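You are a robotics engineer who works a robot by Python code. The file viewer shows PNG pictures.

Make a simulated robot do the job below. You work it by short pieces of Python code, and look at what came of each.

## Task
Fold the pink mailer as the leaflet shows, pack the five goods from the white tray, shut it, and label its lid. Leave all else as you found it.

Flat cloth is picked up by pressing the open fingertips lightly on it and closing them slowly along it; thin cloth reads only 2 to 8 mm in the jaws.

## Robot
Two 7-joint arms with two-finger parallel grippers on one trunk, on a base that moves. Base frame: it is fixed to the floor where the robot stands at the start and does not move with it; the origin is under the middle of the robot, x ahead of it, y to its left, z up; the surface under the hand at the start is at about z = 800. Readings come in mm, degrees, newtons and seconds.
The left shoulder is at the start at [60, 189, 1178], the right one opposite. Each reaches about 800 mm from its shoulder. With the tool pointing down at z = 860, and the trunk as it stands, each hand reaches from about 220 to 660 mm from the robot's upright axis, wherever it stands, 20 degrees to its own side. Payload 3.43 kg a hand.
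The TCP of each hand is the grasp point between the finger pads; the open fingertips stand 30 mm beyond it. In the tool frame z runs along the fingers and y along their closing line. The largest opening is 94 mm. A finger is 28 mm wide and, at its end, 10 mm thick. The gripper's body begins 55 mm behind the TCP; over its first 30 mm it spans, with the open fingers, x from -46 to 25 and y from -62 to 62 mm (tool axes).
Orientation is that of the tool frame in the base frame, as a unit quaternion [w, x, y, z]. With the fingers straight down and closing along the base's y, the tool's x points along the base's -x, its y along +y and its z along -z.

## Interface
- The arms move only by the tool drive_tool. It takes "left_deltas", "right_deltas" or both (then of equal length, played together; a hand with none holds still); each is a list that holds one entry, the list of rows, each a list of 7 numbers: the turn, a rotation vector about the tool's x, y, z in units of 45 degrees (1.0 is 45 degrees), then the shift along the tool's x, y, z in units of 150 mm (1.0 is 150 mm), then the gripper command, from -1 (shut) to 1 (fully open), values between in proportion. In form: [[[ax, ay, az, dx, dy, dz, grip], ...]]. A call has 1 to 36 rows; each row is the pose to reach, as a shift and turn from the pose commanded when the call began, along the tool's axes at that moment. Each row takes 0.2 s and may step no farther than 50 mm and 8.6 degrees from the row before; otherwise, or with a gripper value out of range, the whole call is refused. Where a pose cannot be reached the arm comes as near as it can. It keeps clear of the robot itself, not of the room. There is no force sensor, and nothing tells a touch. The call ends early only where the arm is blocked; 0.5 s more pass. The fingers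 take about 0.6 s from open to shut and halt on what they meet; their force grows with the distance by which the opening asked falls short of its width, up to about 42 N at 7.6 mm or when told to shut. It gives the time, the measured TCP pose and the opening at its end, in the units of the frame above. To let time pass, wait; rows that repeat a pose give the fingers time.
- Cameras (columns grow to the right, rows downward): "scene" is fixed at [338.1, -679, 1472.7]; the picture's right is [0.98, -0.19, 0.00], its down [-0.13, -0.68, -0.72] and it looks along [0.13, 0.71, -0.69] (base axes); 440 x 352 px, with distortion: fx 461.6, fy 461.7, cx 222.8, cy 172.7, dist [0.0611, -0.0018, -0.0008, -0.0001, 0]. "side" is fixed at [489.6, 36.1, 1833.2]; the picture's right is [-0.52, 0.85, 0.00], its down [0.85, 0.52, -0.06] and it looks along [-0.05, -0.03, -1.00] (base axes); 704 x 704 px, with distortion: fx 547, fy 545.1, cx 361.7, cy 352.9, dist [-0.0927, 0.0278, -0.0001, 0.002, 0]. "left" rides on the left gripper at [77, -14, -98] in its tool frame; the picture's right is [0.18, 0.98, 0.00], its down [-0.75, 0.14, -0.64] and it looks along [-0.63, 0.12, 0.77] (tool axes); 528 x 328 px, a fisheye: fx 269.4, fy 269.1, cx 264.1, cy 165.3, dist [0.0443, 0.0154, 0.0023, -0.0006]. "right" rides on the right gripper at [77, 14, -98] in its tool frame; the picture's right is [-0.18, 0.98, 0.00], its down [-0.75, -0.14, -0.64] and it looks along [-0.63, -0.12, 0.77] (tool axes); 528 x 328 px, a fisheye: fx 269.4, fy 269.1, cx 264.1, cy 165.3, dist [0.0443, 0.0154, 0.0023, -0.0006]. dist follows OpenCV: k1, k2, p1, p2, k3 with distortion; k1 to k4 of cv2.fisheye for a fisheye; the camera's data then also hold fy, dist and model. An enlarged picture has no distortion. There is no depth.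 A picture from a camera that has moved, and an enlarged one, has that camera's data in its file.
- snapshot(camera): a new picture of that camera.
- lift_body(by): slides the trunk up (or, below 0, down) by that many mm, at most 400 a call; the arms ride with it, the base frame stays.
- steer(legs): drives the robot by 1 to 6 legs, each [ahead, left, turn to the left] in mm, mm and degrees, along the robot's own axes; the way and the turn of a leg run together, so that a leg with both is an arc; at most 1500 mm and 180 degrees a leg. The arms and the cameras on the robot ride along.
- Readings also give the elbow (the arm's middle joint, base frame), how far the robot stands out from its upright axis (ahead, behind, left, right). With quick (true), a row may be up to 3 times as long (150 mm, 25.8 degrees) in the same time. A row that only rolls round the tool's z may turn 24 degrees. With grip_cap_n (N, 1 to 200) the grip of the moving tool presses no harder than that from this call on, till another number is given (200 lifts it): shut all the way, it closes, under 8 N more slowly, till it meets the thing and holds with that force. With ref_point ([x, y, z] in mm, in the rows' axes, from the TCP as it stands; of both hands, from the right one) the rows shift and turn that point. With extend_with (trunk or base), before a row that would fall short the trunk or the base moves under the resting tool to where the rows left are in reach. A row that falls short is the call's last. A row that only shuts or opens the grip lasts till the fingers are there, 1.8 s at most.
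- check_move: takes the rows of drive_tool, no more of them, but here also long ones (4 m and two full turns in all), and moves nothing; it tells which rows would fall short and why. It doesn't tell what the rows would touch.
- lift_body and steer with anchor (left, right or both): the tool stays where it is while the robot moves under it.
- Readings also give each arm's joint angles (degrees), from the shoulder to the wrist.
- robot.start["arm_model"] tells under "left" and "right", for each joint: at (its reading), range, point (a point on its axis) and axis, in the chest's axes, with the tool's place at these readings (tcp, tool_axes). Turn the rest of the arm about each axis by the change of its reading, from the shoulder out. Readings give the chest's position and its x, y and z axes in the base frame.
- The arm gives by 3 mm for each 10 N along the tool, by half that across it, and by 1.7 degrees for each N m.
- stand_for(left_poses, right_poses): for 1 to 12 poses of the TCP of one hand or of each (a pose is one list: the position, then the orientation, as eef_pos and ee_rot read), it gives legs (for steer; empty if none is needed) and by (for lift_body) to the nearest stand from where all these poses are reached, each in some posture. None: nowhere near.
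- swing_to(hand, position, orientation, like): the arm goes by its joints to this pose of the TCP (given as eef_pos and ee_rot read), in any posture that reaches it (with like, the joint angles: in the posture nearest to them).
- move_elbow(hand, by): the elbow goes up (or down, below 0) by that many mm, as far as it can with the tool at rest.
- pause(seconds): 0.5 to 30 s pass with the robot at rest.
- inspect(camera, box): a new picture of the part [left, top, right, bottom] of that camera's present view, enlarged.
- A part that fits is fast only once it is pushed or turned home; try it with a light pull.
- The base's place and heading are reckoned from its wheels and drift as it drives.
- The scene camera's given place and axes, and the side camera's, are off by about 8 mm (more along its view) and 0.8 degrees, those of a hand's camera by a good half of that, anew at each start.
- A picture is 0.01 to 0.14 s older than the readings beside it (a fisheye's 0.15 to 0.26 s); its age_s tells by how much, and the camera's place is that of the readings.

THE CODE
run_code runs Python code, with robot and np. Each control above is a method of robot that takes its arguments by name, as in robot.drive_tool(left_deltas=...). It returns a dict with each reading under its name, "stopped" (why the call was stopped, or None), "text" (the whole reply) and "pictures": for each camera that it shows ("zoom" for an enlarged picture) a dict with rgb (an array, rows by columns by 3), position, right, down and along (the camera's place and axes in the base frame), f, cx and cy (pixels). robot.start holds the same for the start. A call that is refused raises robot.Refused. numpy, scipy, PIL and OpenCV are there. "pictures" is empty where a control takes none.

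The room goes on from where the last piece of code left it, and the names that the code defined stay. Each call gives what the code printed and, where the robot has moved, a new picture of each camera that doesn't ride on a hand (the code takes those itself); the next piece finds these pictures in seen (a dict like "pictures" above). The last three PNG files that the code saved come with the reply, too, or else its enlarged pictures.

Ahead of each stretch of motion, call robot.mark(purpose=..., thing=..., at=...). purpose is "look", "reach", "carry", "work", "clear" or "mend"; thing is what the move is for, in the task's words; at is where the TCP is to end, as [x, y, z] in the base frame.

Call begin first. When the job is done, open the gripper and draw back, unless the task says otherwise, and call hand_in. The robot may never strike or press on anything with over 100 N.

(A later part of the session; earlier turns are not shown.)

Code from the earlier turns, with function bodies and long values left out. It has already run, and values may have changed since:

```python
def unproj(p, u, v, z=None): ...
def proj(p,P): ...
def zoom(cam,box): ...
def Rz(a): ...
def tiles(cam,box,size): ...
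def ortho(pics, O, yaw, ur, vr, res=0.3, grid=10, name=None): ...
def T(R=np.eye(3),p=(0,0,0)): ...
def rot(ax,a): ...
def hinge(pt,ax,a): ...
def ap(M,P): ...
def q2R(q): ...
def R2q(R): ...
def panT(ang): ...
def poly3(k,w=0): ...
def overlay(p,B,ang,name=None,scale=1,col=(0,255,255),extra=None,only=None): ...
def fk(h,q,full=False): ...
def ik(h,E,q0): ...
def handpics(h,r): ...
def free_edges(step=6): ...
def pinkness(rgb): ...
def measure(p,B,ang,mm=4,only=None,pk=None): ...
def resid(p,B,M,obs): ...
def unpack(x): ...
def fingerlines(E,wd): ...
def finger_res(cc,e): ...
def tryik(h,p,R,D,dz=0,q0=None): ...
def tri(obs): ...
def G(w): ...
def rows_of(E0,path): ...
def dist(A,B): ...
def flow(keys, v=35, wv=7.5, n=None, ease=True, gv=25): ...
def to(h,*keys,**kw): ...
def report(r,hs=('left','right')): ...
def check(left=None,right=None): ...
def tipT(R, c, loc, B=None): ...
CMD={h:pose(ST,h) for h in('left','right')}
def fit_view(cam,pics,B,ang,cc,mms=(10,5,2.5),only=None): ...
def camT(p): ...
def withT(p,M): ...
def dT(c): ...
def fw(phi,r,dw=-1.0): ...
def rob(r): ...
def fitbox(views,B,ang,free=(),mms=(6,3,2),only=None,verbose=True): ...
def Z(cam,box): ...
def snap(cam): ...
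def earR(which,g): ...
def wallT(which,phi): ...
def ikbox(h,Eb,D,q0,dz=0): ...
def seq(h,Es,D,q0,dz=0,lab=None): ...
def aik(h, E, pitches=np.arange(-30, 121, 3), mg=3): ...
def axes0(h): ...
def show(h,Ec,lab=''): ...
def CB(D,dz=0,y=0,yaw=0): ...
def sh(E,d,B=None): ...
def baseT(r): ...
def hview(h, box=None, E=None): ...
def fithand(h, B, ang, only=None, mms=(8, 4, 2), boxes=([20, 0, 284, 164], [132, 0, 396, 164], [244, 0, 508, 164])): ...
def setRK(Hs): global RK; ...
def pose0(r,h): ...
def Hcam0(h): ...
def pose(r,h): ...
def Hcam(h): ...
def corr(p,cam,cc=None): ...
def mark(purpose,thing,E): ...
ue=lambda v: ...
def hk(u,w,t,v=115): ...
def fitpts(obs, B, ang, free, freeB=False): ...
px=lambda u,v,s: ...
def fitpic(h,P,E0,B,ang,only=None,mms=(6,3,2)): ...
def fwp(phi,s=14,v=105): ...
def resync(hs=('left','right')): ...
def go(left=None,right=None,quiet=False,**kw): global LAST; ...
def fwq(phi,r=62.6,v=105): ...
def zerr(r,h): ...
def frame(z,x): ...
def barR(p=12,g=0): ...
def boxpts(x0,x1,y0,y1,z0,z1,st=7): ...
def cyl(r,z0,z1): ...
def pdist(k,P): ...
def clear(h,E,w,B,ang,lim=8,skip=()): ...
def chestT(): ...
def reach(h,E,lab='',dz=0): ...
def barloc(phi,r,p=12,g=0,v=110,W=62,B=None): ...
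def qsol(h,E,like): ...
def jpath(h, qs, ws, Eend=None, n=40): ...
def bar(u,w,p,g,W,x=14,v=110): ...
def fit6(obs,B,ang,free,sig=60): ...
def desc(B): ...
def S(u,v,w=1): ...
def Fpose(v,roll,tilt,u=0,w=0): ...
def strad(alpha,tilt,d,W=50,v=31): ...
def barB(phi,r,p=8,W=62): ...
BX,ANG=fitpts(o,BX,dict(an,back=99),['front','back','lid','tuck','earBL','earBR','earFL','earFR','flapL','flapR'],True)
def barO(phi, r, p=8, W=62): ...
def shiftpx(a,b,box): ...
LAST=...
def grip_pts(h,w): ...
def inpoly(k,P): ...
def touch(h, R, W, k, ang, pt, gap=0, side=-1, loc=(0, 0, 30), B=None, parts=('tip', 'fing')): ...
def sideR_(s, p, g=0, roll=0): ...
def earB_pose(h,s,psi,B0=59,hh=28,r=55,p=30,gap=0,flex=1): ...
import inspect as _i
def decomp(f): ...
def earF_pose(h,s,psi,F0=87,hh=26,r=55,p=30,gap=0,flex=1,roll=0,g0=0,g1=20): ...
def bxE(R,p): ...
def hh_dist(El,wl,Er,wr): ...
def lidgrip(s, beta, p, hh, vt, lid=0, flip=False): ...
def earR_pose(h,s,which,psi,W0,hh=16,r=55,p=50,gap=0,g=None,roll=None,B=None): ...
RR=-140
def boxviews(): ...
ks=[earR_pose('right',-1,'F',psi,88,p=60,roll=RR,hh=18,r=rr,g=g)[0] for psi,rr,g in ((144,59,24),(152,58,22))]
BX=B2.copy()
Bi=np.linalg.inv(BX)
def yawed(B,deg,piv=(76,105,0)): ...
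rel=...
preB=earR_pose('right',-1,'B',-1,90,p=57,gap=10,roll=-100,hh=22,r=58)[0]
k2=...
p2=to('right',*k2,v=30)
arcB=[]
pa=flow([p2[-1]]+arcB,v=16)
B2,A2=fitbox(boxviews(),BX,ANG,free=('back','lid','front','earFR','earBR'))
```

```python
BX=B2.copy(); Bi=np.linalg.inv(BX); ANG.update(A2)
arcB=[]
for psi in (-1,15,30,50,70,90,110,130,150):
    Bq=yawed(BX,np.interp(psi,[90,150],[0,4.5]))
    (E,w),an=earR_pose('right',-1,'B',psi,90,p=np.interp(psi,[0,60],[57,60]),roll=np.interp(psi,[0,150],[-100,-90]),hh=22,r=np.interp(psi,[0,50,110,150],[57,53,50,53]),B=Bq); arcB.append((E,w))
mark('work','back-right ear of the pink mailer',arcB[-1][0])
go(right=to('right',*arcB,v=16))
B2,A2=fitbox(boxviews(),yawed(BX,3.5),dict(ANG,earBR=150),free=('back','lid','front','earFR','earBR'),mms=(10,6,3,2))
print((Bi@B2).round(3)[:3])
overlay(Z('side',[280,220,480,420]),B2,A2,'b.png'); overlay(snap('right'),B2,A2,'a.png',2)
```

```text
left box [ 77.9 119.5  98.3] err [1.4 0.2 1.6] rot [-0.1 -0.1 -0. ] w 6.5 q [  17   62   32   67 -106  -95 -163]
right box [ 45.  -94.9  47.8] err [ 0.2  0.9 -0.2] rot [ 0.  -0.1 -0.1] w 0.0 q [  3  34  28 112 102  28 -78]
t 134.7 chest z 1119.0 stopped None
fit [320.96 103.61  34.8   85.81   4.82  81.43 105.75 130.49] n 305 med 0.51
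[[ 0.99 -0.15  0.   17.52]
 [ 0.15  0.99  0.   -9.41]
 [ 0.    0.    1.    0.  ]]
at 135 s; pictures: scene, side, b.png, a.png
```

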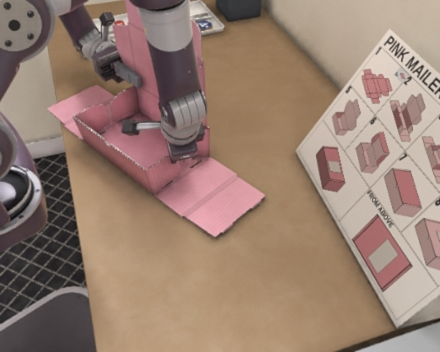

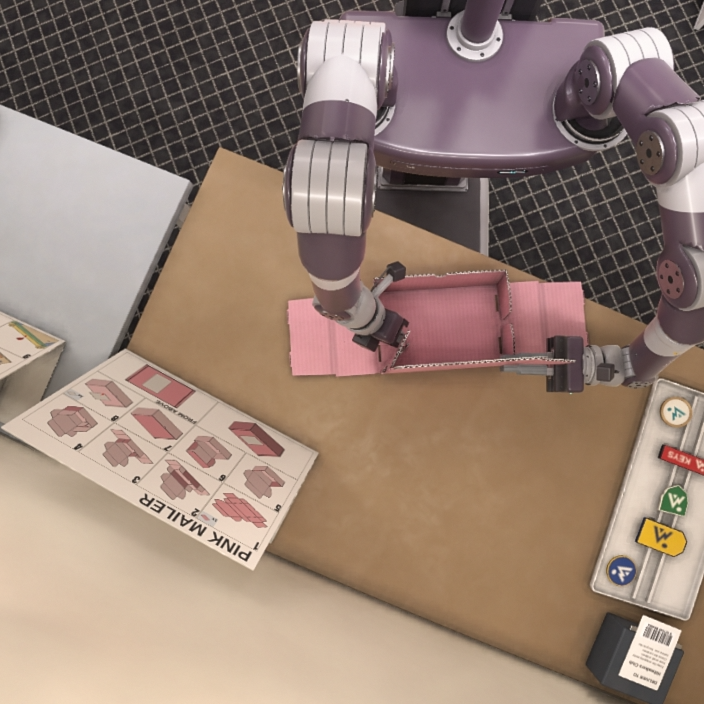

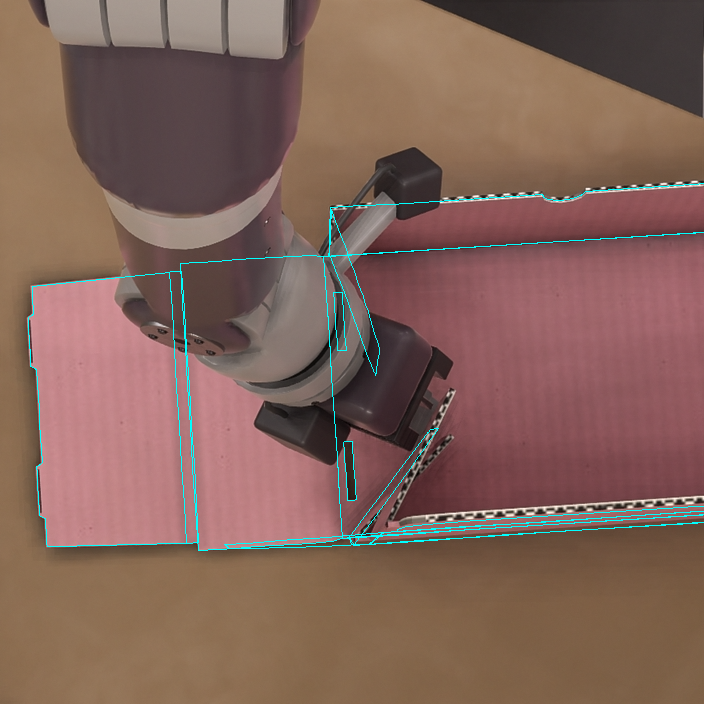

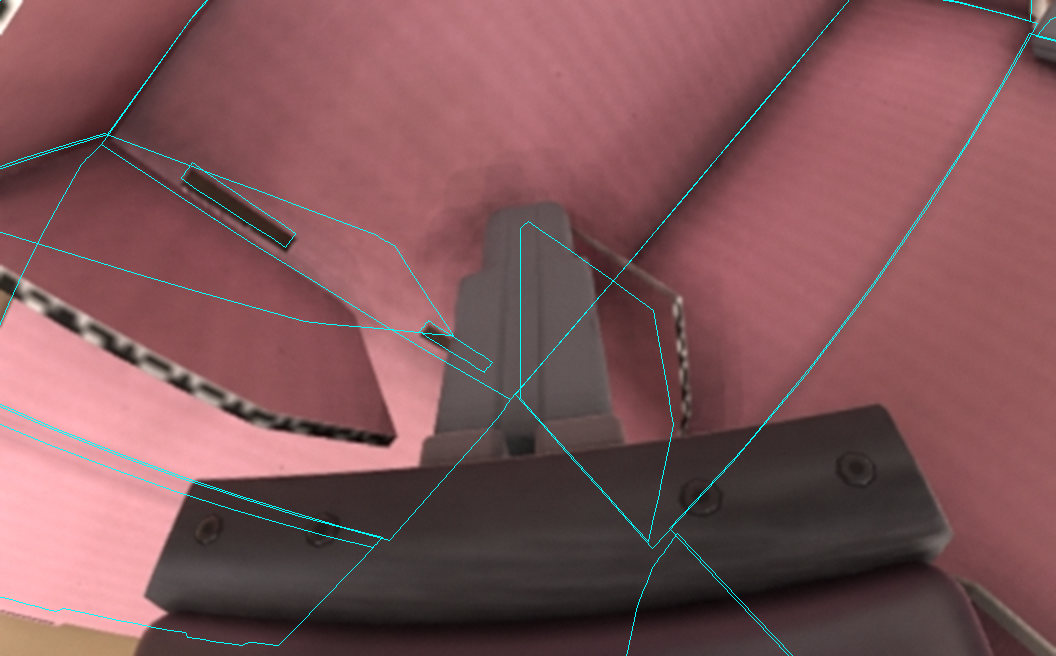

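```python
z1=Z('side',[340,290,440,390]); z2=Z('scene',[130,60,260,164]); cl=snap('left'); cr=snap('right')
A3=dict(A2,flapR=118,earBR=141,earFR=89)
vv=[z1,Z('side',[440,230,580,370]),Z('side',[280,280,420,420]),Z('side',[460,280,600,420]),Z('scene',[30,30,200,166]),Z('scene',[100,110,270,246])]
B3,A3=fitbox(vv,B2,A3,free=('back','lid','front','earBR','flapR'),mms=(4,2))
overlay(z1,B3,A3,'b.png'); overlay(cr,B3,A3,'a.png',2); overlay(cl,B3,A3,'c.png',2)
print(clear('right',pose(LAST,'right'),0,B3,A3,lim=12)); print((np.linalg.inv(B3)@pose(LAST,'right')).round(2)); print((np.linalg.inv(B3)@pose(LAST,'left')).round(2))
```

```text
fit [321.14 103.51  34.78  83.05   8.61  81.31 134.37 120.55] n 297 med 0.54
tip+/earBR -1, fing+/earBR 10, tip-/earBR 5, fing-/earFR 8, carr-/earFR 9, rail/earFR 6, rail/flapR 3
[[ -0.87   0.42   0.25  14.25]
 [  0.49   0.76   0.44 -88.42]
 [ -0.     0.5   -0.87  47.76]
 [  0.     0.     0.     1.  ]]
[[ -0.01  -1.    -0.09  78.94]
 [  0.     0.09  -1.   118.55]
 [  1.    -0.01   0.    98.26]
 [  0.     0.     0.     1.  ]]
at 135 s; pictures: b.png, a.png, c.png
```

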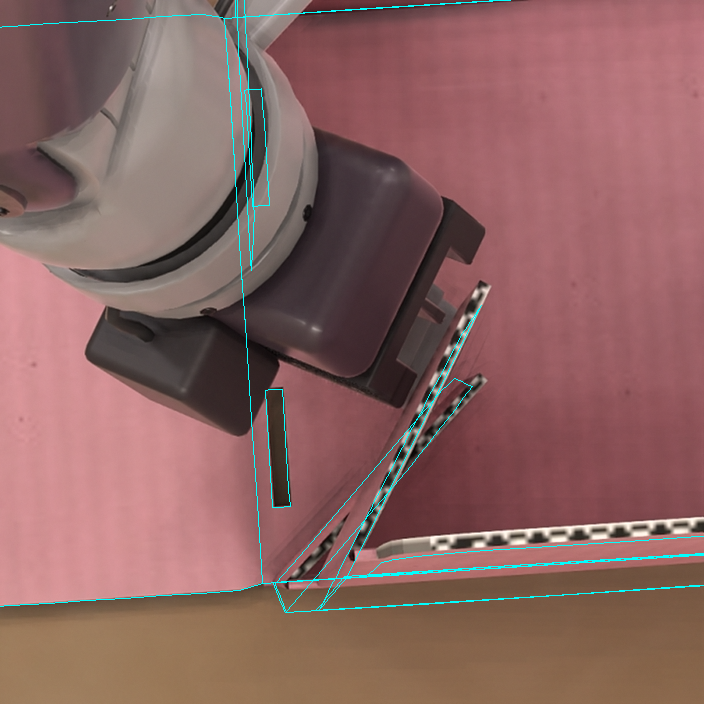

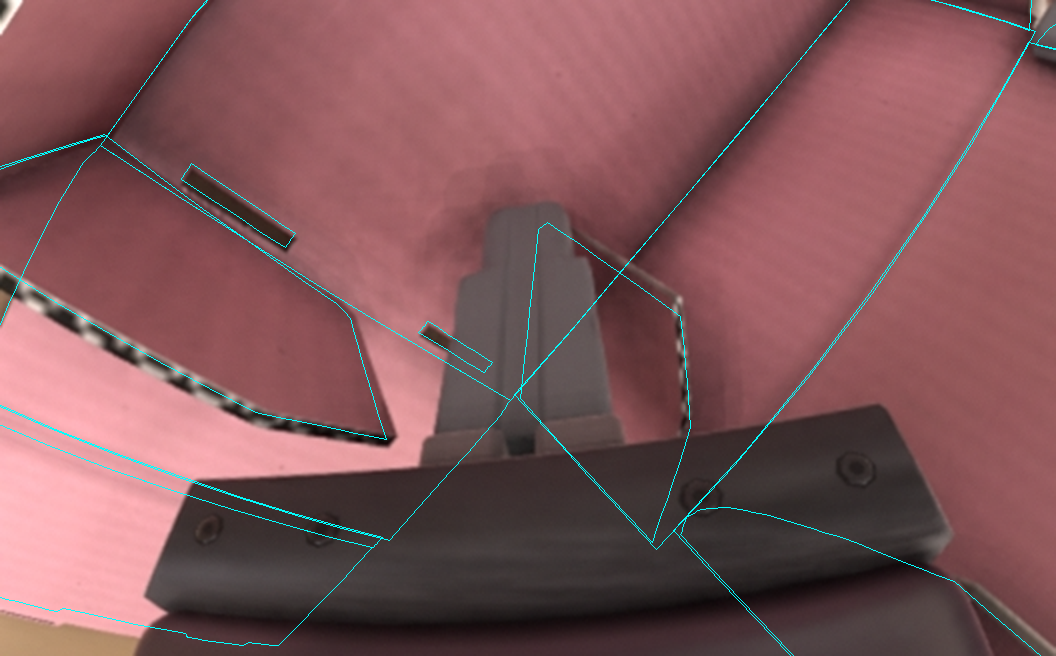

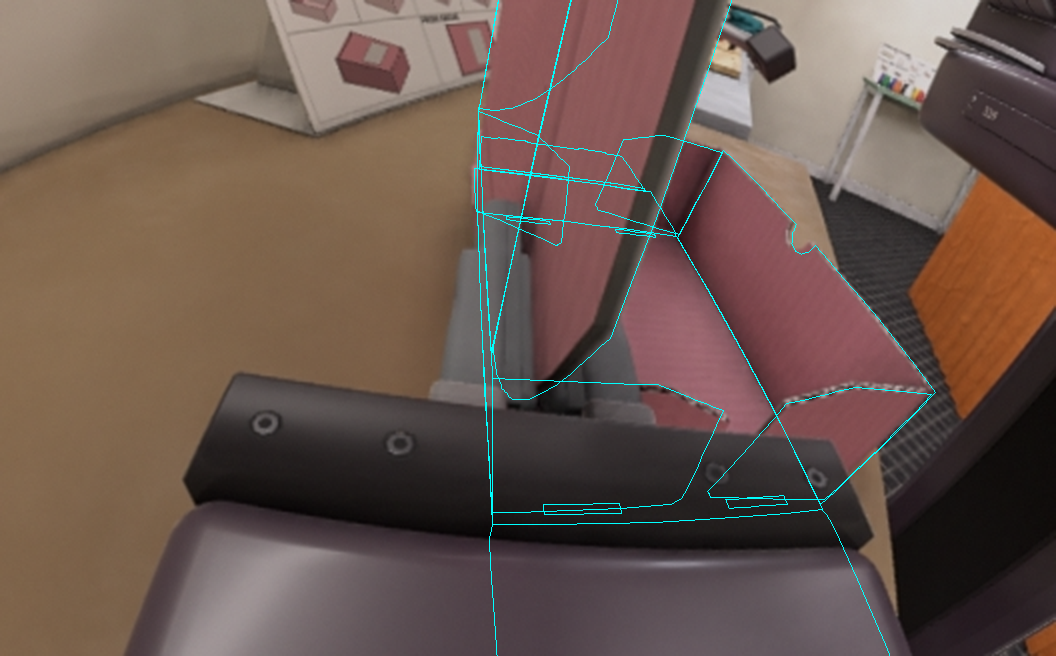

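```python
B3,A3=fitbox(vv,B3,dict(A3,back=89.5,lid=0.5,earBR=137,flapR=120),free=('front','earBR','flapR'),mms=(3,2))
BX=B3.copy(); Bi=np.linalg.inv(BX); ANG.update(A3)
def flapang(E,w,B,an,k='flapR',h='right',rng=np.arange(40,135,1.)):
    # smallest angle at which the flap is clear of the hand (coming from the folded side)
    P=np.vstack([ap(E,v) for v in grip_pts(h,w).values()])
    for a_ in rng[::-1]:
        Q=ap(np.linalg.inv(B@panT(dict(an,**{k:a_}))[k]),P)
        if pdist(k,Q).min()<1: return a_
print('now',flapang(pose(LAST,'right'),0,BX,ANG))
for p,g,roll in [(60,-25,-90),(52,-35,-90),(48,-40,-90),(45,-35,-90),(45,-45,-90),(48,-50,-90)]:
    (E,w),an=earR_pose('right',-1,'B',151,89.5,p=p,g=g,roll=roll,hh=24,r=54)
    print(p,g,(Bi@E)[:3,3].round(),flapang(E,0,BX,an),clear('right',E,0,BX,an,lim=8,skip=('flapR',)))
    reach('right',E)
```

```text
fit [321.15 103.91  34.77  81.12 138.89 118.35] n 290 med 1.11
now 122.0
60 -25 [ 29. -91.  50.] 134.0 tip+/earBR 0, tip-/earBR 7
     | pos p15..39 [ 94  29 -75]>[ 56  35 -30] | neg7+ p15..39 [-86 -29 105]>[-124  -35  150]
52 -35 [ 27. -92.  48.] 114.0 tip+/earBR 0, tip-/earBR 7, fing-/earFR 8, carr-/earFR 6, rail/earFR 4
     | pos p9..33 [113  37 -88]>[ 79  35 -46] | neg7+ p9..33 [-67 -37  92]>[-101  -35  134]
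48 -40 [ 26. -91.  47.] 109.0 tip+/earBR 0, tip-/earBR 7, fing-/earFR 4, carr-/earFR 3, rail/earFR -0
     | pos p3..27 [123  44 -96]>[ 95  36 -60] | neg7+ p3..27 [-57 -44  84]>[-85 -36 120]
45 -35 [ 26. -94.  46.] 102.0 tip+/earBR 0, tip-/earBR 7, fing-/earFR 3, carr-/earFR 1, rail/earFR 2
     | pos p3..27 [115  47 -96]>[ 90  41 -62] | neg7+ p3..27 [-65 -47  84]>[-90 -41 118]
45 -45 [ 25. -90.  46.] 103.0 tip+/earBR 0, tip-/earBR 7, fing-/earFR 3, carr-/earFR 0, rail/earFR -1
     | pos p0..24 [129  49 -98]>[106  38 -67] | neg7+ p0..24 [-51 -49  82]>[-74 -38 113]
48 -50 [ 25. -88.  47.] 109.0 tip+/earBR 0, tip-/earBR 7, fing-/earFR 7, carr-/earFR 5, rail/earFR -1, body/earFR 5
     | pos p0..24 [137  47 -98]>[114  33 -67] | neg7+ p0..24 [-43 -47  82]>[-66 -33 113]
at 135 s; pictures: none, as the robot has not moved
```

```python
k=[earR_pose('right',-1,'B',151,89.5,p=53,g=-33,roll=-90,hh=24,r=54)[0]]
mark('work','back-right ear of the pink mailer',k[-1][0])
go(right=to('right',*k,v=6,wv=3))
z1=Z('side',[340,290,440,390])
vv=[z1,Z('side',[440,230,580,370]),Z('side',[280,280,420,420]),Z('side',[460,280,600,420]),Z('scene',[30,30,200,166]),Z('scene',[100,110,270,246])]
B3,A3=fitbox(vv,BX,dict(ANG,earBR=149,flapR=112),free=('front','earBR','flapR'),mms=(5,3,2))
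overlay(z1,B3,A3,'b.png'); overlay(snap('right'),B3,A3,'a.png',2)
```

```text
left box [ 78.6 117.8  98.3] err [ 1.4 -0.5  1.6] rot [ 0.2 -0.3  0.5] w 6.5 q [  17   62   32   68 -105  -95 -163]
right box [ 28.4 -92.8  48.8] err [ 1.  -0.9  0.4] rot [-0.  -0.4 -0.3] w 0.0 q [  6  35  31 109 106  36 -83]
t 136.1 chest z 1119.0 stopped None
fit [325.05 104.66  35.94  80.12 146.9  111.58] n 297 med 0.64
at 136 s; pictures: scene, side, b.png, a.png
```

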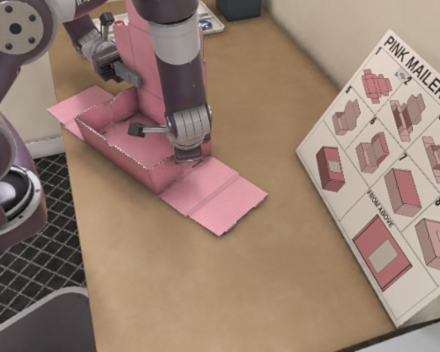

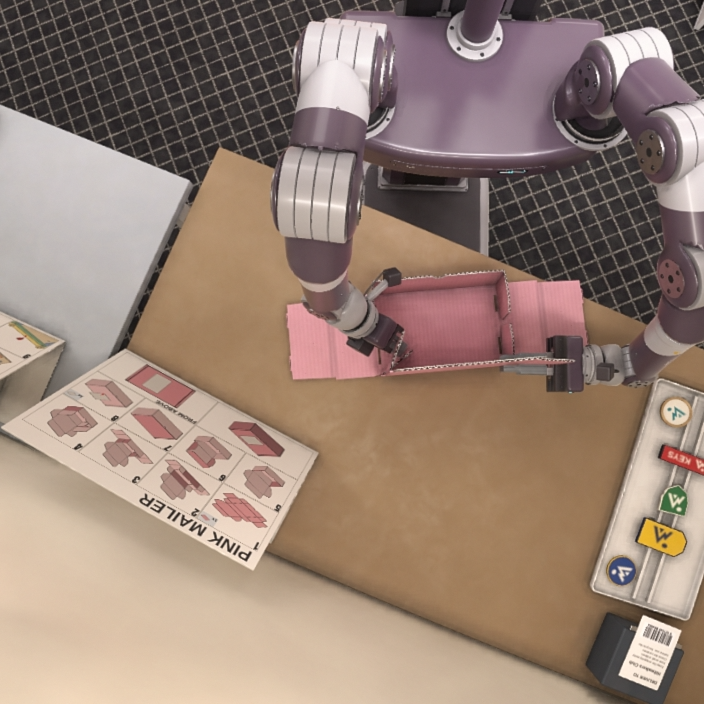

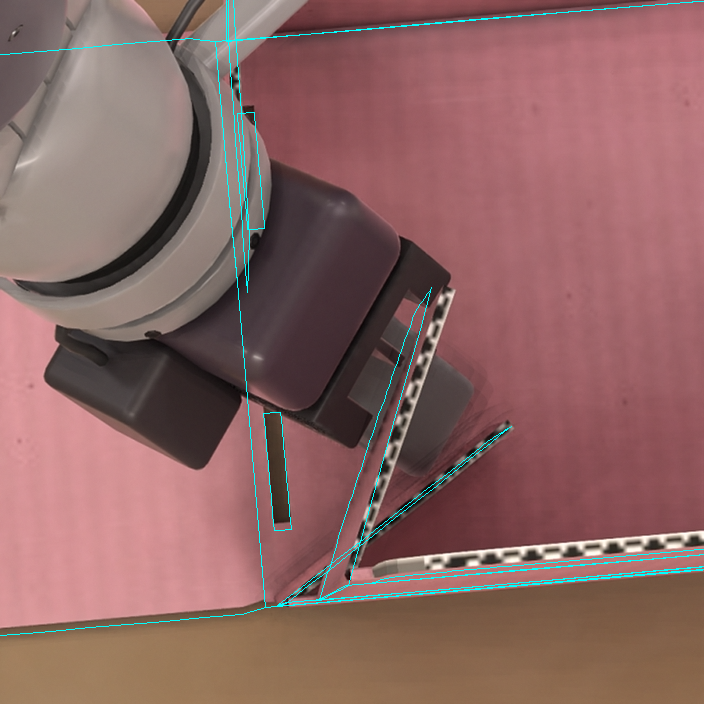

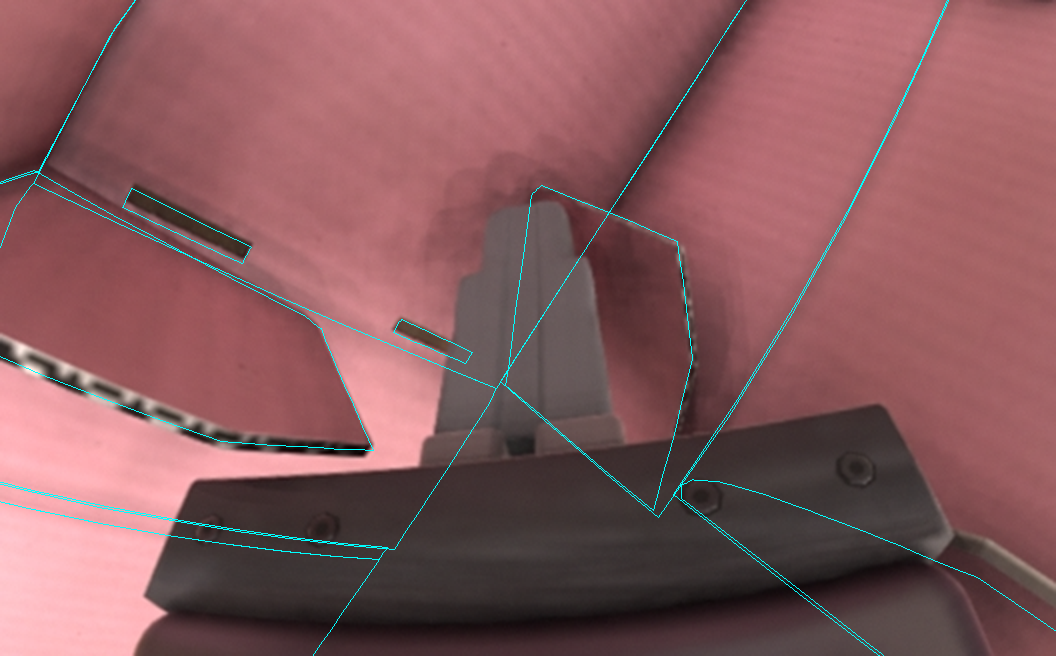

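```python
BX=B3.copy(); Bi=np.linalg.inv(BX); ANG.update(A3)
rel=[earR_pose('right',-1,'B',psi,89.5,p=53,g=g,roll=-90,hh=24,r=rr,gap=gp)[0] for psi,g,rr,gp in ((132,-28,50,0),(112,-20,49,0),(90,-12,50,4))]
rel+=[(bxE(sideR_(-1,55,-8,-90),(8,-180,66)),0),(bxE(sideR_(-1,58,-8,-90),(-15,-190,135)),0)]
p3=to('right',*rel,v=25)
for E,w in p3: print((Bi@E)[:3,3].round(),round(w),clear('right',E,w,BX,dict(ANG,earBR=88,flapR=62),lim=10))
check(right=p3)
mark('work','back-right ear of the pink mailer',CMD['right'])
r=robot.pause(seconds=7)
mark('mend','right dust flap of the pink mailer',p3[-1][0])
go(right=p3)
B3,A3=fitbox(boxviews()+[Z('side',[340,290,440,390])],BX,dict(ANG,earBR=87,flapR=62),free=('back','lid','front','earBR','earFR','flapR'),mms=(10,5,3,2))
overlay(Z('side',[300,240,480,420]),B3,A3,'b.png'); overlay(snap('right'),B3,A3,'a.png',2); overlay(Z('scene',[40,20,290,220]),B3,A3,'c.png',2)
```

```text
[  23. -103.   48.] 0 tip+/earBR 7, fing+/earBR -1, carr+/flapR 10, tip-/earBR 0, fing-/earFR 8, fing-/earBR -1, rail/flapR -1, body/flapR -1, hous/flapR 2, wrist/flapR 4
[  22. -118.   48.] 0 tip+/earBR -1, fing+/earBR -1, tip-/earBR -1, fing-/earBR -1, rail/flapR -1, body/flapR -1
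[  23. -137.   48.] 0 tip+/earBR -1, fing+/earBR 1, tip-/earBR -1, rail/flapR -1, body/flapR 3
[  19. -159.   50.] 0 
[  10. -178.   63.] 0 
[   3. -186.   78.] 0 
[  -5. -191.   99.] 0 
[ -12. -192.  124.] 0 
[ -15. -190.  135.] 0 
9 rows: every row is in reach
left box [ 77.2 116.9  98.1] err [ 1.2 -1.5  1.4] rot [ 0.3 -0.2 -0.2] w 6.5 q [  16   62   32   67 -106  -95 -163]
right box [ -14.3 -191.   135.1] err [ 0.7 -1.   0.1] rot [-0.   0.  -0.4] w 0.0 q [ 22  31  13 111  45  46 -57]
t 145.2 chest z 1119.1 stopped None
fit [318.39 102.71  33.57  83.91   7.77  81.54  91.21  85.42  65.17] n 430 med 0.36
at 145 s; pictures: scene, side, b.png, a.png, c.png
```

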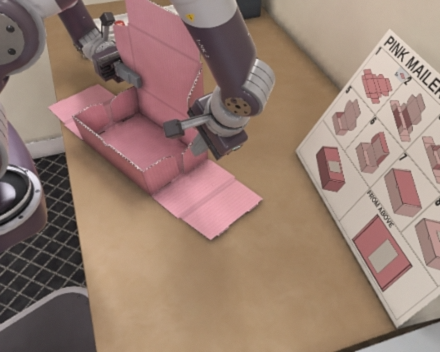

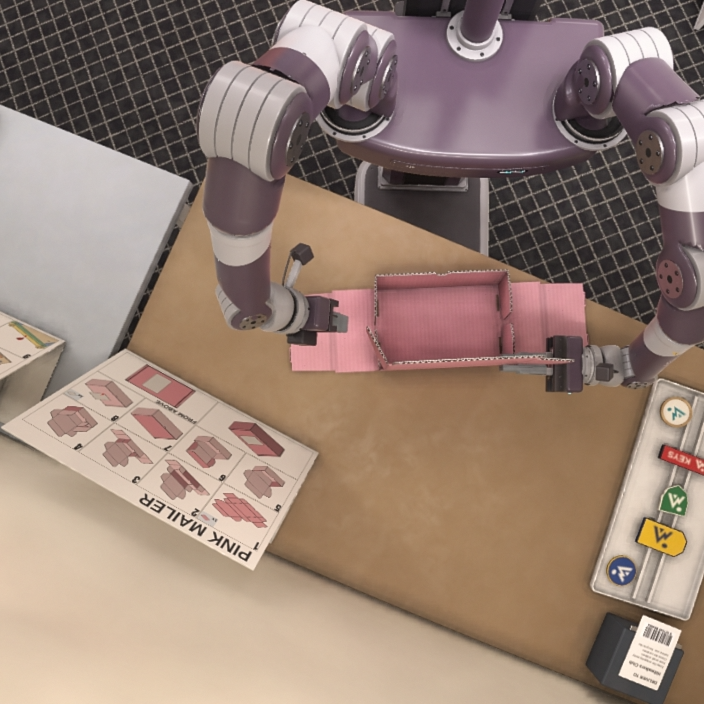

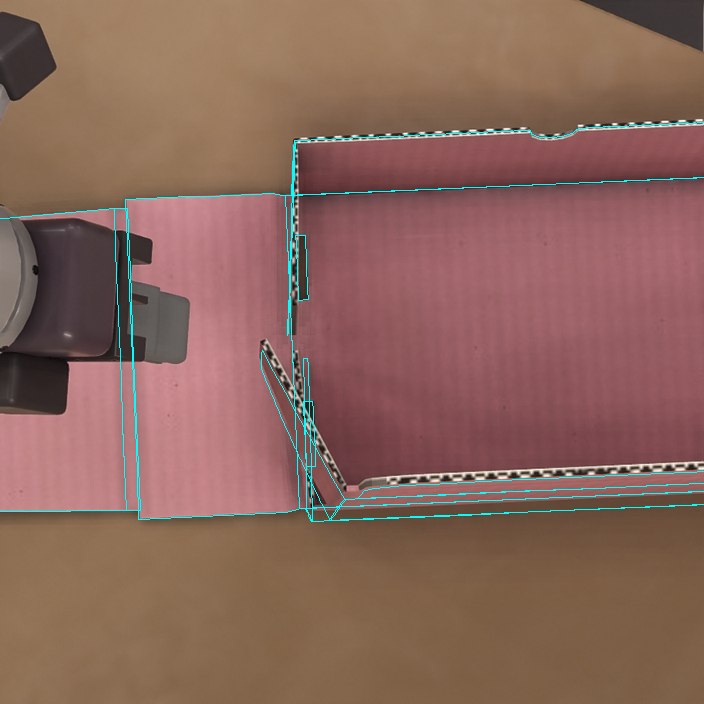

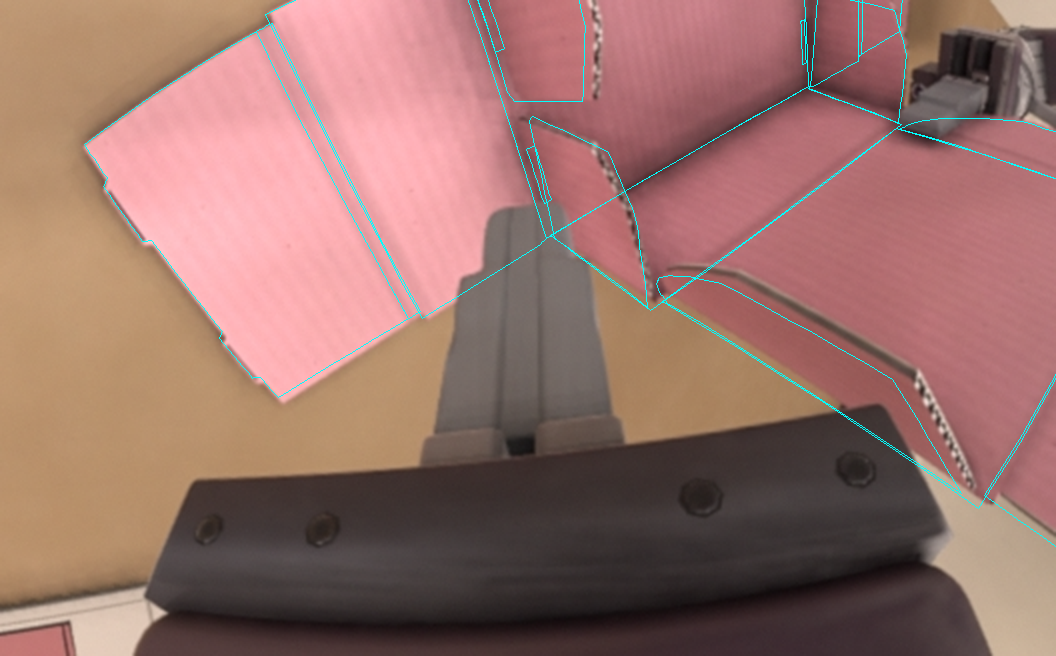

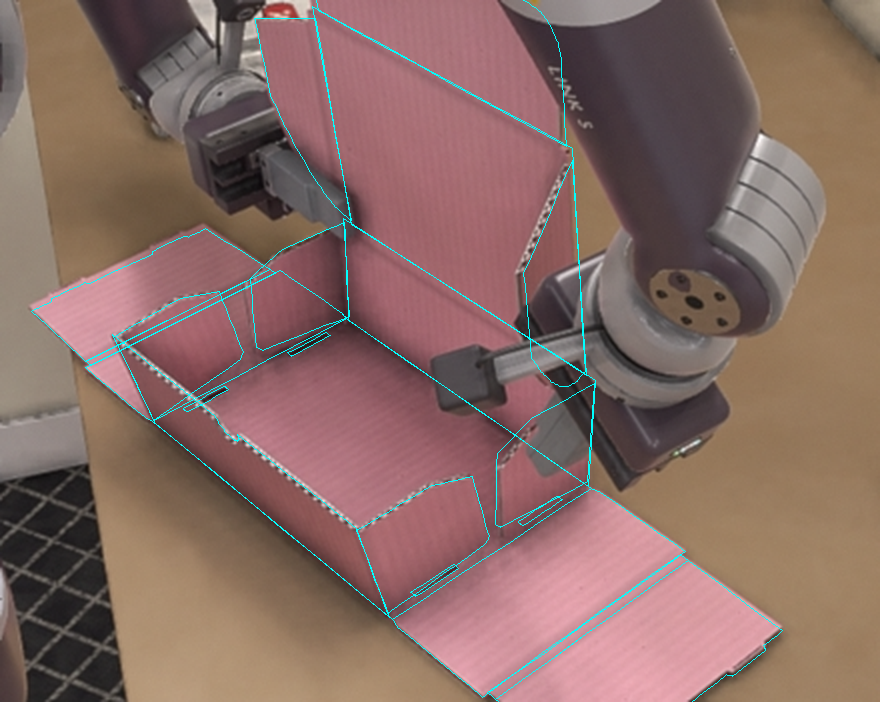

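```python
B3,A3=fitbox(boxviews()+[Z('side',[340,290,440,390])],B3,dict(A3,back=89,lid=1,flapR=66,earBR=87,earFR=88),free=('back','lid','front','flapR'),mms=(2.5,1.5))
BX=B3.copy(); Bi=np.linalg.inv(BX); ANG.update(A3)
def flap_pose(h,s,psi,p,g,roll,hh=92,r=52,gap=0,side=1,B=None):
    k='flap'+('L' if s>0 else 'R'); an=dict(ANG); an[k]=psi
    return touch(h,sideR_(s,p,g,roll),0,k,an,(152.84+hh,s*(109+r)),gap,side=side,B=B),an
fl=[]
for psi,p,g,gp in ((66,66,-35,8),(66,66,-35,0),(45,64,-25,0),(20,62,-10,0),(0,60,0,0),(-20,60,5,0),(-40,60,10,0),(-58,60,15,0)):
    (E,w),an=flap_pose('right',-1,psi,p,g,-90,gap=gp); fl.append((E,w))
    print(psi,(Bi@E)[:3,3].round(),clear('right',E,0,BX,an,lim=15)); reach('right',E)
overlay(Z('scene',[40,20,290,220]),B3,A3,'c.png',2)
```

```text
fit [318.36 102.67  33.58  84.45   7.04  81.59  64.96] n 375 med 0.36
66 [  12. -107.  194.] fing+/flapR 14, tip-/flapR 12, fing-/flapR 8
     | pos p36..48 [ 53  26 -19]>[39 34 -1] | neg7+ p36..39 [-127  -26  161]>[-131  -28  167]
66 [  15. -114.  194.] tip+/flapR 9, fing+/flapR 6, tip-/flapR 4, fing-/flapR 0
     | pos p39..48 [ 49  28 -14]>[39 35 -3] | neg7+ p39..39 [-131  -28  166]>[-131  -28  166]
45 [  23. -141.  194.] tip+/flapR 4, fing+/flapR 2, tip-/flapR 1, fing-/flapR 0
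     | pos p39..54 [ 47  36 -28]>[ 36  47 -13] | neg7+ p39..54 [-133  -36  152]>[-144  -47  167]
20 [  43. -165.  194.] tip+/flapR 1, fing+/flapR 0, tip-/flapR 0, fing-/flapR -0
     | pos p45..48 [ 38  48 -36]>[ 37  51 -34] | neg7+ p45..69 [-142  -48  144]>[-150  -68  160]
0 [  65. -176.  194.] tip+/flapR 1, fing+/flapR 0, tip-/flapR 1, fing-/flapR 0
     | neg7+ p51..75 [-146  -59  140]>[-151  -79  154]
-20 [  84. -179.  194.] tip+/flapR 0, fing+/flapR 3, tip-/flapR 3, fing-/flapR 5
     | neg7+ p54..81 [-149  -63  139]>[-152  -86  153]
-40 [ 104. -175.  195.] tip+/flapR 0, fing+/flapR 6, tip-/flapR 5, fing-/flapR 11
     | neg7+ p60..81 [-151  -69  140]>[-153  -88  150]
-58 [ 120. -166.  195.] tip+/flapR 0, fing+/flapR 8, tip-/flapR 6
     | neg7+ p63..84 [-153  -73  139]>[-154  -92  149]
at 145 s; pictures: c.png
```

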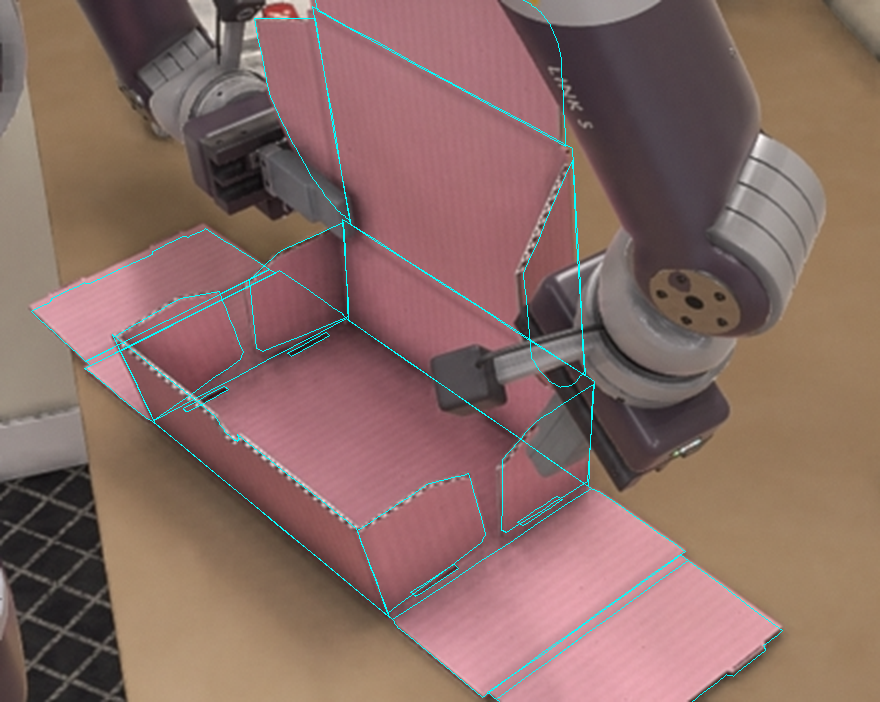

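```python
ANG.update(back=86,lid=5)
def j6min(h,E):
    o=aik(h,np.linalg.inv(chestT())@E)
    v=[x[1][5] for x in o if x[1][5]>=0]
    return round(min(v)) if v else None
for psi in (66,30,0,-30,-58):
    for p,g in ((60,-30),(60,-45),(60,-60),(70,-20),(70,-45),(78,0)):
        (E,w),an=flap_pose('right',-1,psi,p,g,-90+g*0.7 if False else -90,hh=72,r=52)
        print(psi,p,g,(Bi@E)[:3,3].round(),j6min('right',E),clear('right',E,0,BX,an,lim=8,skip=()).replace('tip+/flapR','t+').replace('tip-/flapR','t-').replace('fing+/flapR','f+').replace('fing-/flapR','f-'))
```

```text
66 60 -30 [  13. -115.  173.] 30 f+ 1, t- 5, f- -0
66 60 -45 [  13. -120.  173.] 24 t+ 4, f+ -0, t- 1, f- -0
66 60 -60 [  13. -122.  173.] 17 t+ 1, f+ 0, t- 1, f- 0
66 70 -20 [  15. -108.  176.] 32 f- -0
66 70 -45 [  16. -116.  176.] 21 t+ 5, f+ 1, t- 2, f- -0
66 78 0 [  20. -107.  177.] 36 f- 0
30 60 -30 [  33. -159.  174.] 36 t+ 1, f+ 0, t- 1, f- 0
30 60 -45 [  29. -156.  174.] 27 t+ 0, f+ 2, t- 3, f- 5
30 60 -60 [  26. -153.  174.] 19 t+ 0, f+ 5, t- 5
30 70 -20 [  34. -154.  176.] 37 t+ 2, f+ 0, t- 1, f- 0
30 70 -45 [  32. -153.  176.] 23 t+ 0, f+ 1, t- 3, f- 4
30 78 0 [  31. -147.  177.] 41 f+ 6, t- 5, f- 0
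0 60 -30 [  55. -174.  174.] 38 t+ 0, f+ 5, t- 5
0 60 -45 [  52. -172.  174.] 29 t+ 0, f+ 7, t- 6
0 60 -60 [  51. -168.  174.] 20 t+ 0, t- 8
0 70 -20 [  59. -171.  176.] 40 t+ 0, f+ 1, t- 3, f- 5
0 70 -45 [  55. -168.  176.] 26 t+ 0, f+ 3, t- 7
0 78 0 [  64. -167.  178.] 44 t+ 1, f+ 0, t- 1, f- 0
-30 60 -30 [  85. -175.  175.] 39 t+ 0, t- 8
-30 60 -45 [  84. -171.  175.] 30 t+ 0
-30 60 -60 [  85. -167.  175.] 20 t+ 0
-30 70 -20 [  88. -172.  177.] 42 t+ 0, f+ 4, t- 7
-30 70 -45 [  87. -168.  177.] 30 t+ 0, f+ 5
-30 78 0 [  90. -170.  178.] 50 t+ 0, f+ 0, t- 5, f- 7
-58 60 -30 [ 111. -158.  175.] 40 t+ 0
-58 60 -45 [ 107. -158.  175.] 30 t+ 0
-58 60 -60 [ 103. -157.  175.] 20 t+ 0, t- 8
-58 70 -20 [ 114. -158.  177.] 44 t+ 0, f+ 5
-58 70 -45 [ 110. -155.  177.] 32 t+ 0, f+ 5
-58 78 0 [ 115. -157.  178.] None t+ 0, f+ 1
at 145 s; pictures: none, as the robot has not moved
```

```python
fl=[]
for psi,gp in ((66,9),(62,0),(45,0),(25,0),(5,0),(-15,0),(-35,0),(-55,0)):
    Bq=yawed(BX,np.interp(psi,[0,62],[2,0]))
    (E,w),an=flap_pose('right',-1,psi,66,-35,-90,hh=74,r=52,gap=gp,B=Bq); fl.append((E,w))
k=[(bxE(sideR_(-1,63,-22,-90),(-16,-145,165)),0),(bxE(sideR_(-1,66,-33,-90),(-6,-112,176)),0),fl[0]]
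p4=to('right',*k,v=28)
for E,w in p4: print((Bi@E)[:3,3].round(),clear('right',E,w,BX,ANG,lim=12))
p5=flow([p4[-1]]+fl[1:],v=16)
print([tuple((Bi@E)[:3,3].round()) for E,w in p5][-1])
check(right=p4+p5)
mark('mend','right dust flap of the pink mailer',fl[-1][0])
go(right=p4+p5)
B3,A3=fitbox(boxviews(),yawed(BX,1),dict(ANG,flapR=-50),free=('back','lid','front','flapR'),mms=(8,4,2))
overlay(Z('side',[280,260,480,460]),B3,A3,'b.png'); overlay(snap('right'),B3,A3,'a.png',2)
```

```text
[  -7. -181.  143.] 
[ -15. -163.  156.] 
[ -16. -145.  165.] 
[ -12. -125.  173.] 
[  -0. -108.  176.] 
[  11. -106.  177.] fing-/flapR 9
(np.float64(119.0), np.float64(-156.0), np.float64(179.0))
17 rows: every row is in reach
left box [ 79.5 118.1  98.1] err [ 1.7 -1.2  1.4] rot [ 0.1 -0.1  0.2] w 6.4 q [  16   62   32   68 -105  -95 -163]
right box [ 118.5 -157.3  180. ] err [-0.4 -1.3  1.4] rot [-0.  -0.1  0. ] w 0.0 q [  7  35   3 102  39  37  -9]
t 149.1 chest z 1119.1 stopped None
fit [323.37 103.07  35.53  82.61   9.34  80.99 -59.12] n 312 med 0.63
at 149 s; pictures: scene, side, b.png, a.png
```

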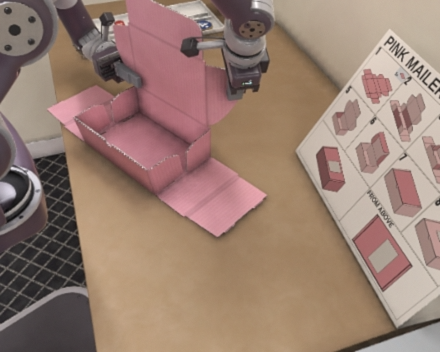

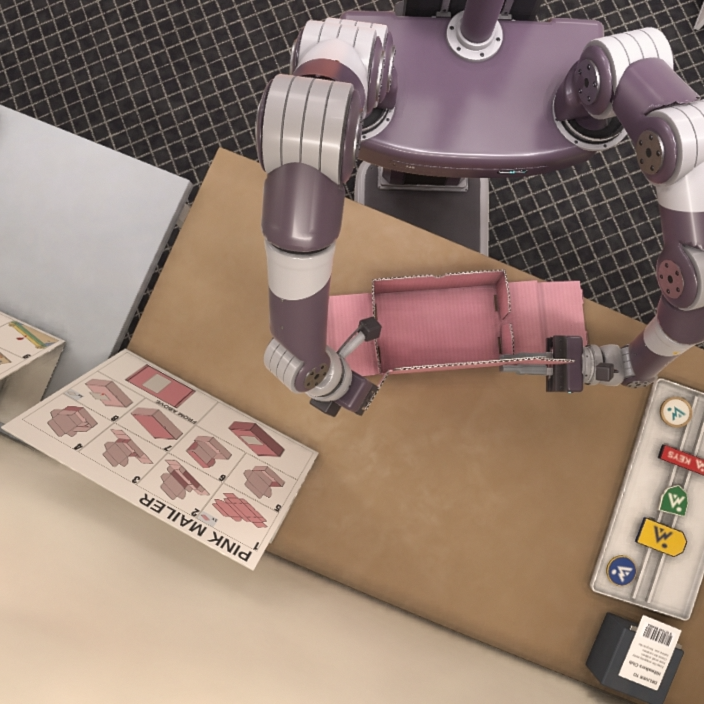

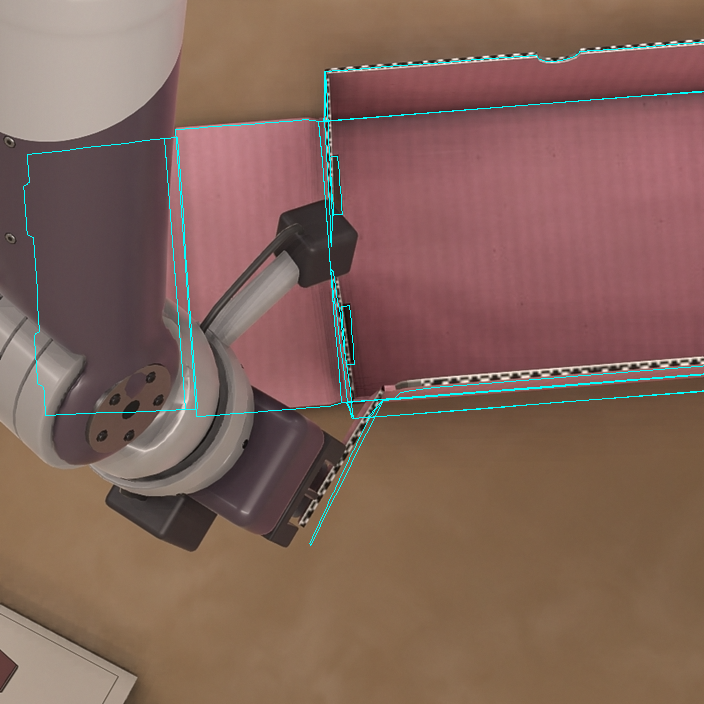

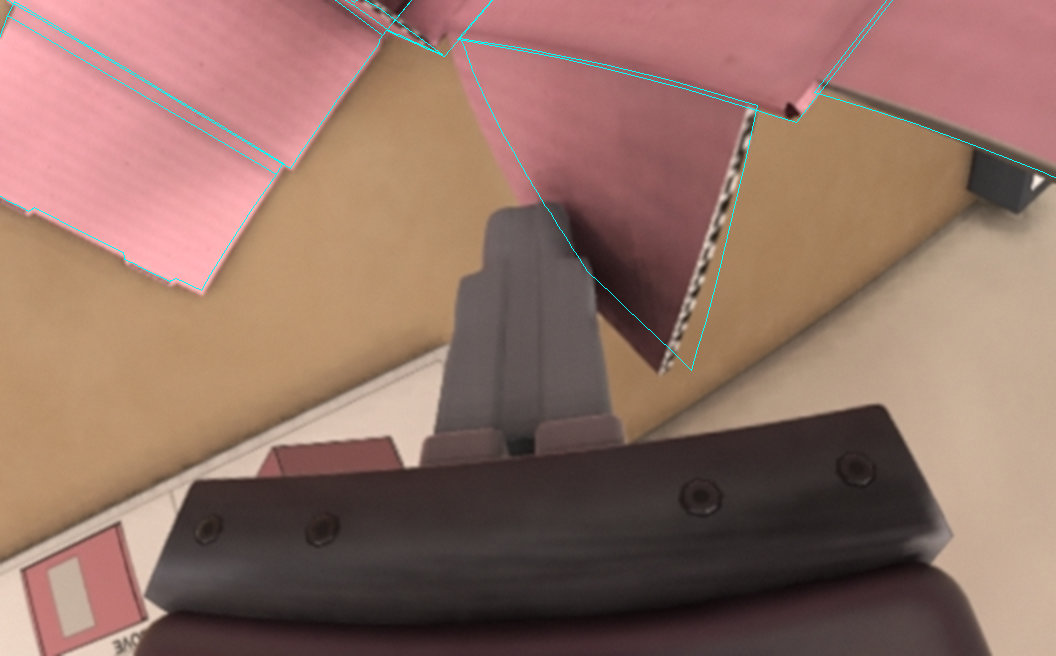

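```python
r=robot.pause(seconds=3)
k=[fl[6],fl[5],fl[4],(sh(fl[3][0],(-4,-6,-2)),0)]
mark('mend','right dust flap of the pink mailer',k[-1][0])
go(right=to('right',*k,v=22))
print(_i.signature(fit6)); decomp(fit6)
B3,A3=fitbox(boxviews(),yawed(BX,1),dict(ANG,flapR=-10),free=('back','lid','front','flapR'),mms=(8,4,2))
overlay(Z('side',[280,260,480,460]),B3,A3,'b.png'); overlay(snap('right'),B3,A3,'a.png',2)
```

```text
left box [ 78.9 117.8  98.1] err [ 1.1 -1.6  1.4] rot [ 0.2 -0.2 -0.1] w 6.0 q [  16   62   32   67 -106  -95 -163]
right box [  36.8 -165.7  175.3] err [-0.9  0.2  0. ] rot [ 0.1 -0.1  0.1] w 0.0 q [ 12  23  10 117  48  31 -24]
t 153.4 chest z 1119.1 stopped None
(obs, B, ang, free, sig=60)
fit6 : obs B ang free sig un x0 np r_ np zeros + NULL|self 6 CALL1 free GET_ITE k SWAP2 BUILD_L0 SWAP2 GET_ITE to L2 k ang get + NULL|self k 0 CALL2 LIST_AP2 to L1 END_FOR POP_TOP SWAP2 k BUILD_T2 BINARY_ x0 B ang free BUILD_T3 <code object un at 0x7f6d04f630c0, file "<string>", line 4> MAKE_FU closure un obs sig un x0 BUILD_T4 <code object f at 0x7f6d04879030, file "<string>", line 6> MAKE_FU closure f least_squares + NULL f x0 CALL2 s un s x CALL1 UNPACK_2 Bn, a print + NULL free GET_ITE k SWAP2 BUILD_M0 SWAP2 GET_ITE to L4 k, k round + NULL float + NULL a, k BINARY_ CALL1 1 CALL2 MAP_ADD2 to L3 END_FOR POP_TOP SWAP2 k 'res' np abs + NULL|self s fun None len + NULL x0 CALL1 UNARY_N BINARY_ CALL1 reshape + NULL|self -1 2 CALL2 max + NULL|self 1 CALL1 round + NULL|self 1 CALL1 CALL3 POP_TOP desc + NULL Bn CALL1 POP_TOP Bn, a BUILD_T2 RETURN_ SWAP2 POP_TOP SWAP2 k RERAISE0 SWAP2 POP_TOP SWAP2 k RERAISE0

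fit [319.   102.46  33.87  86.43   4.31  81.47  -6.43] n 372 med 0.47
at 153 s; pictures: scene, side, b.png, a.png
```

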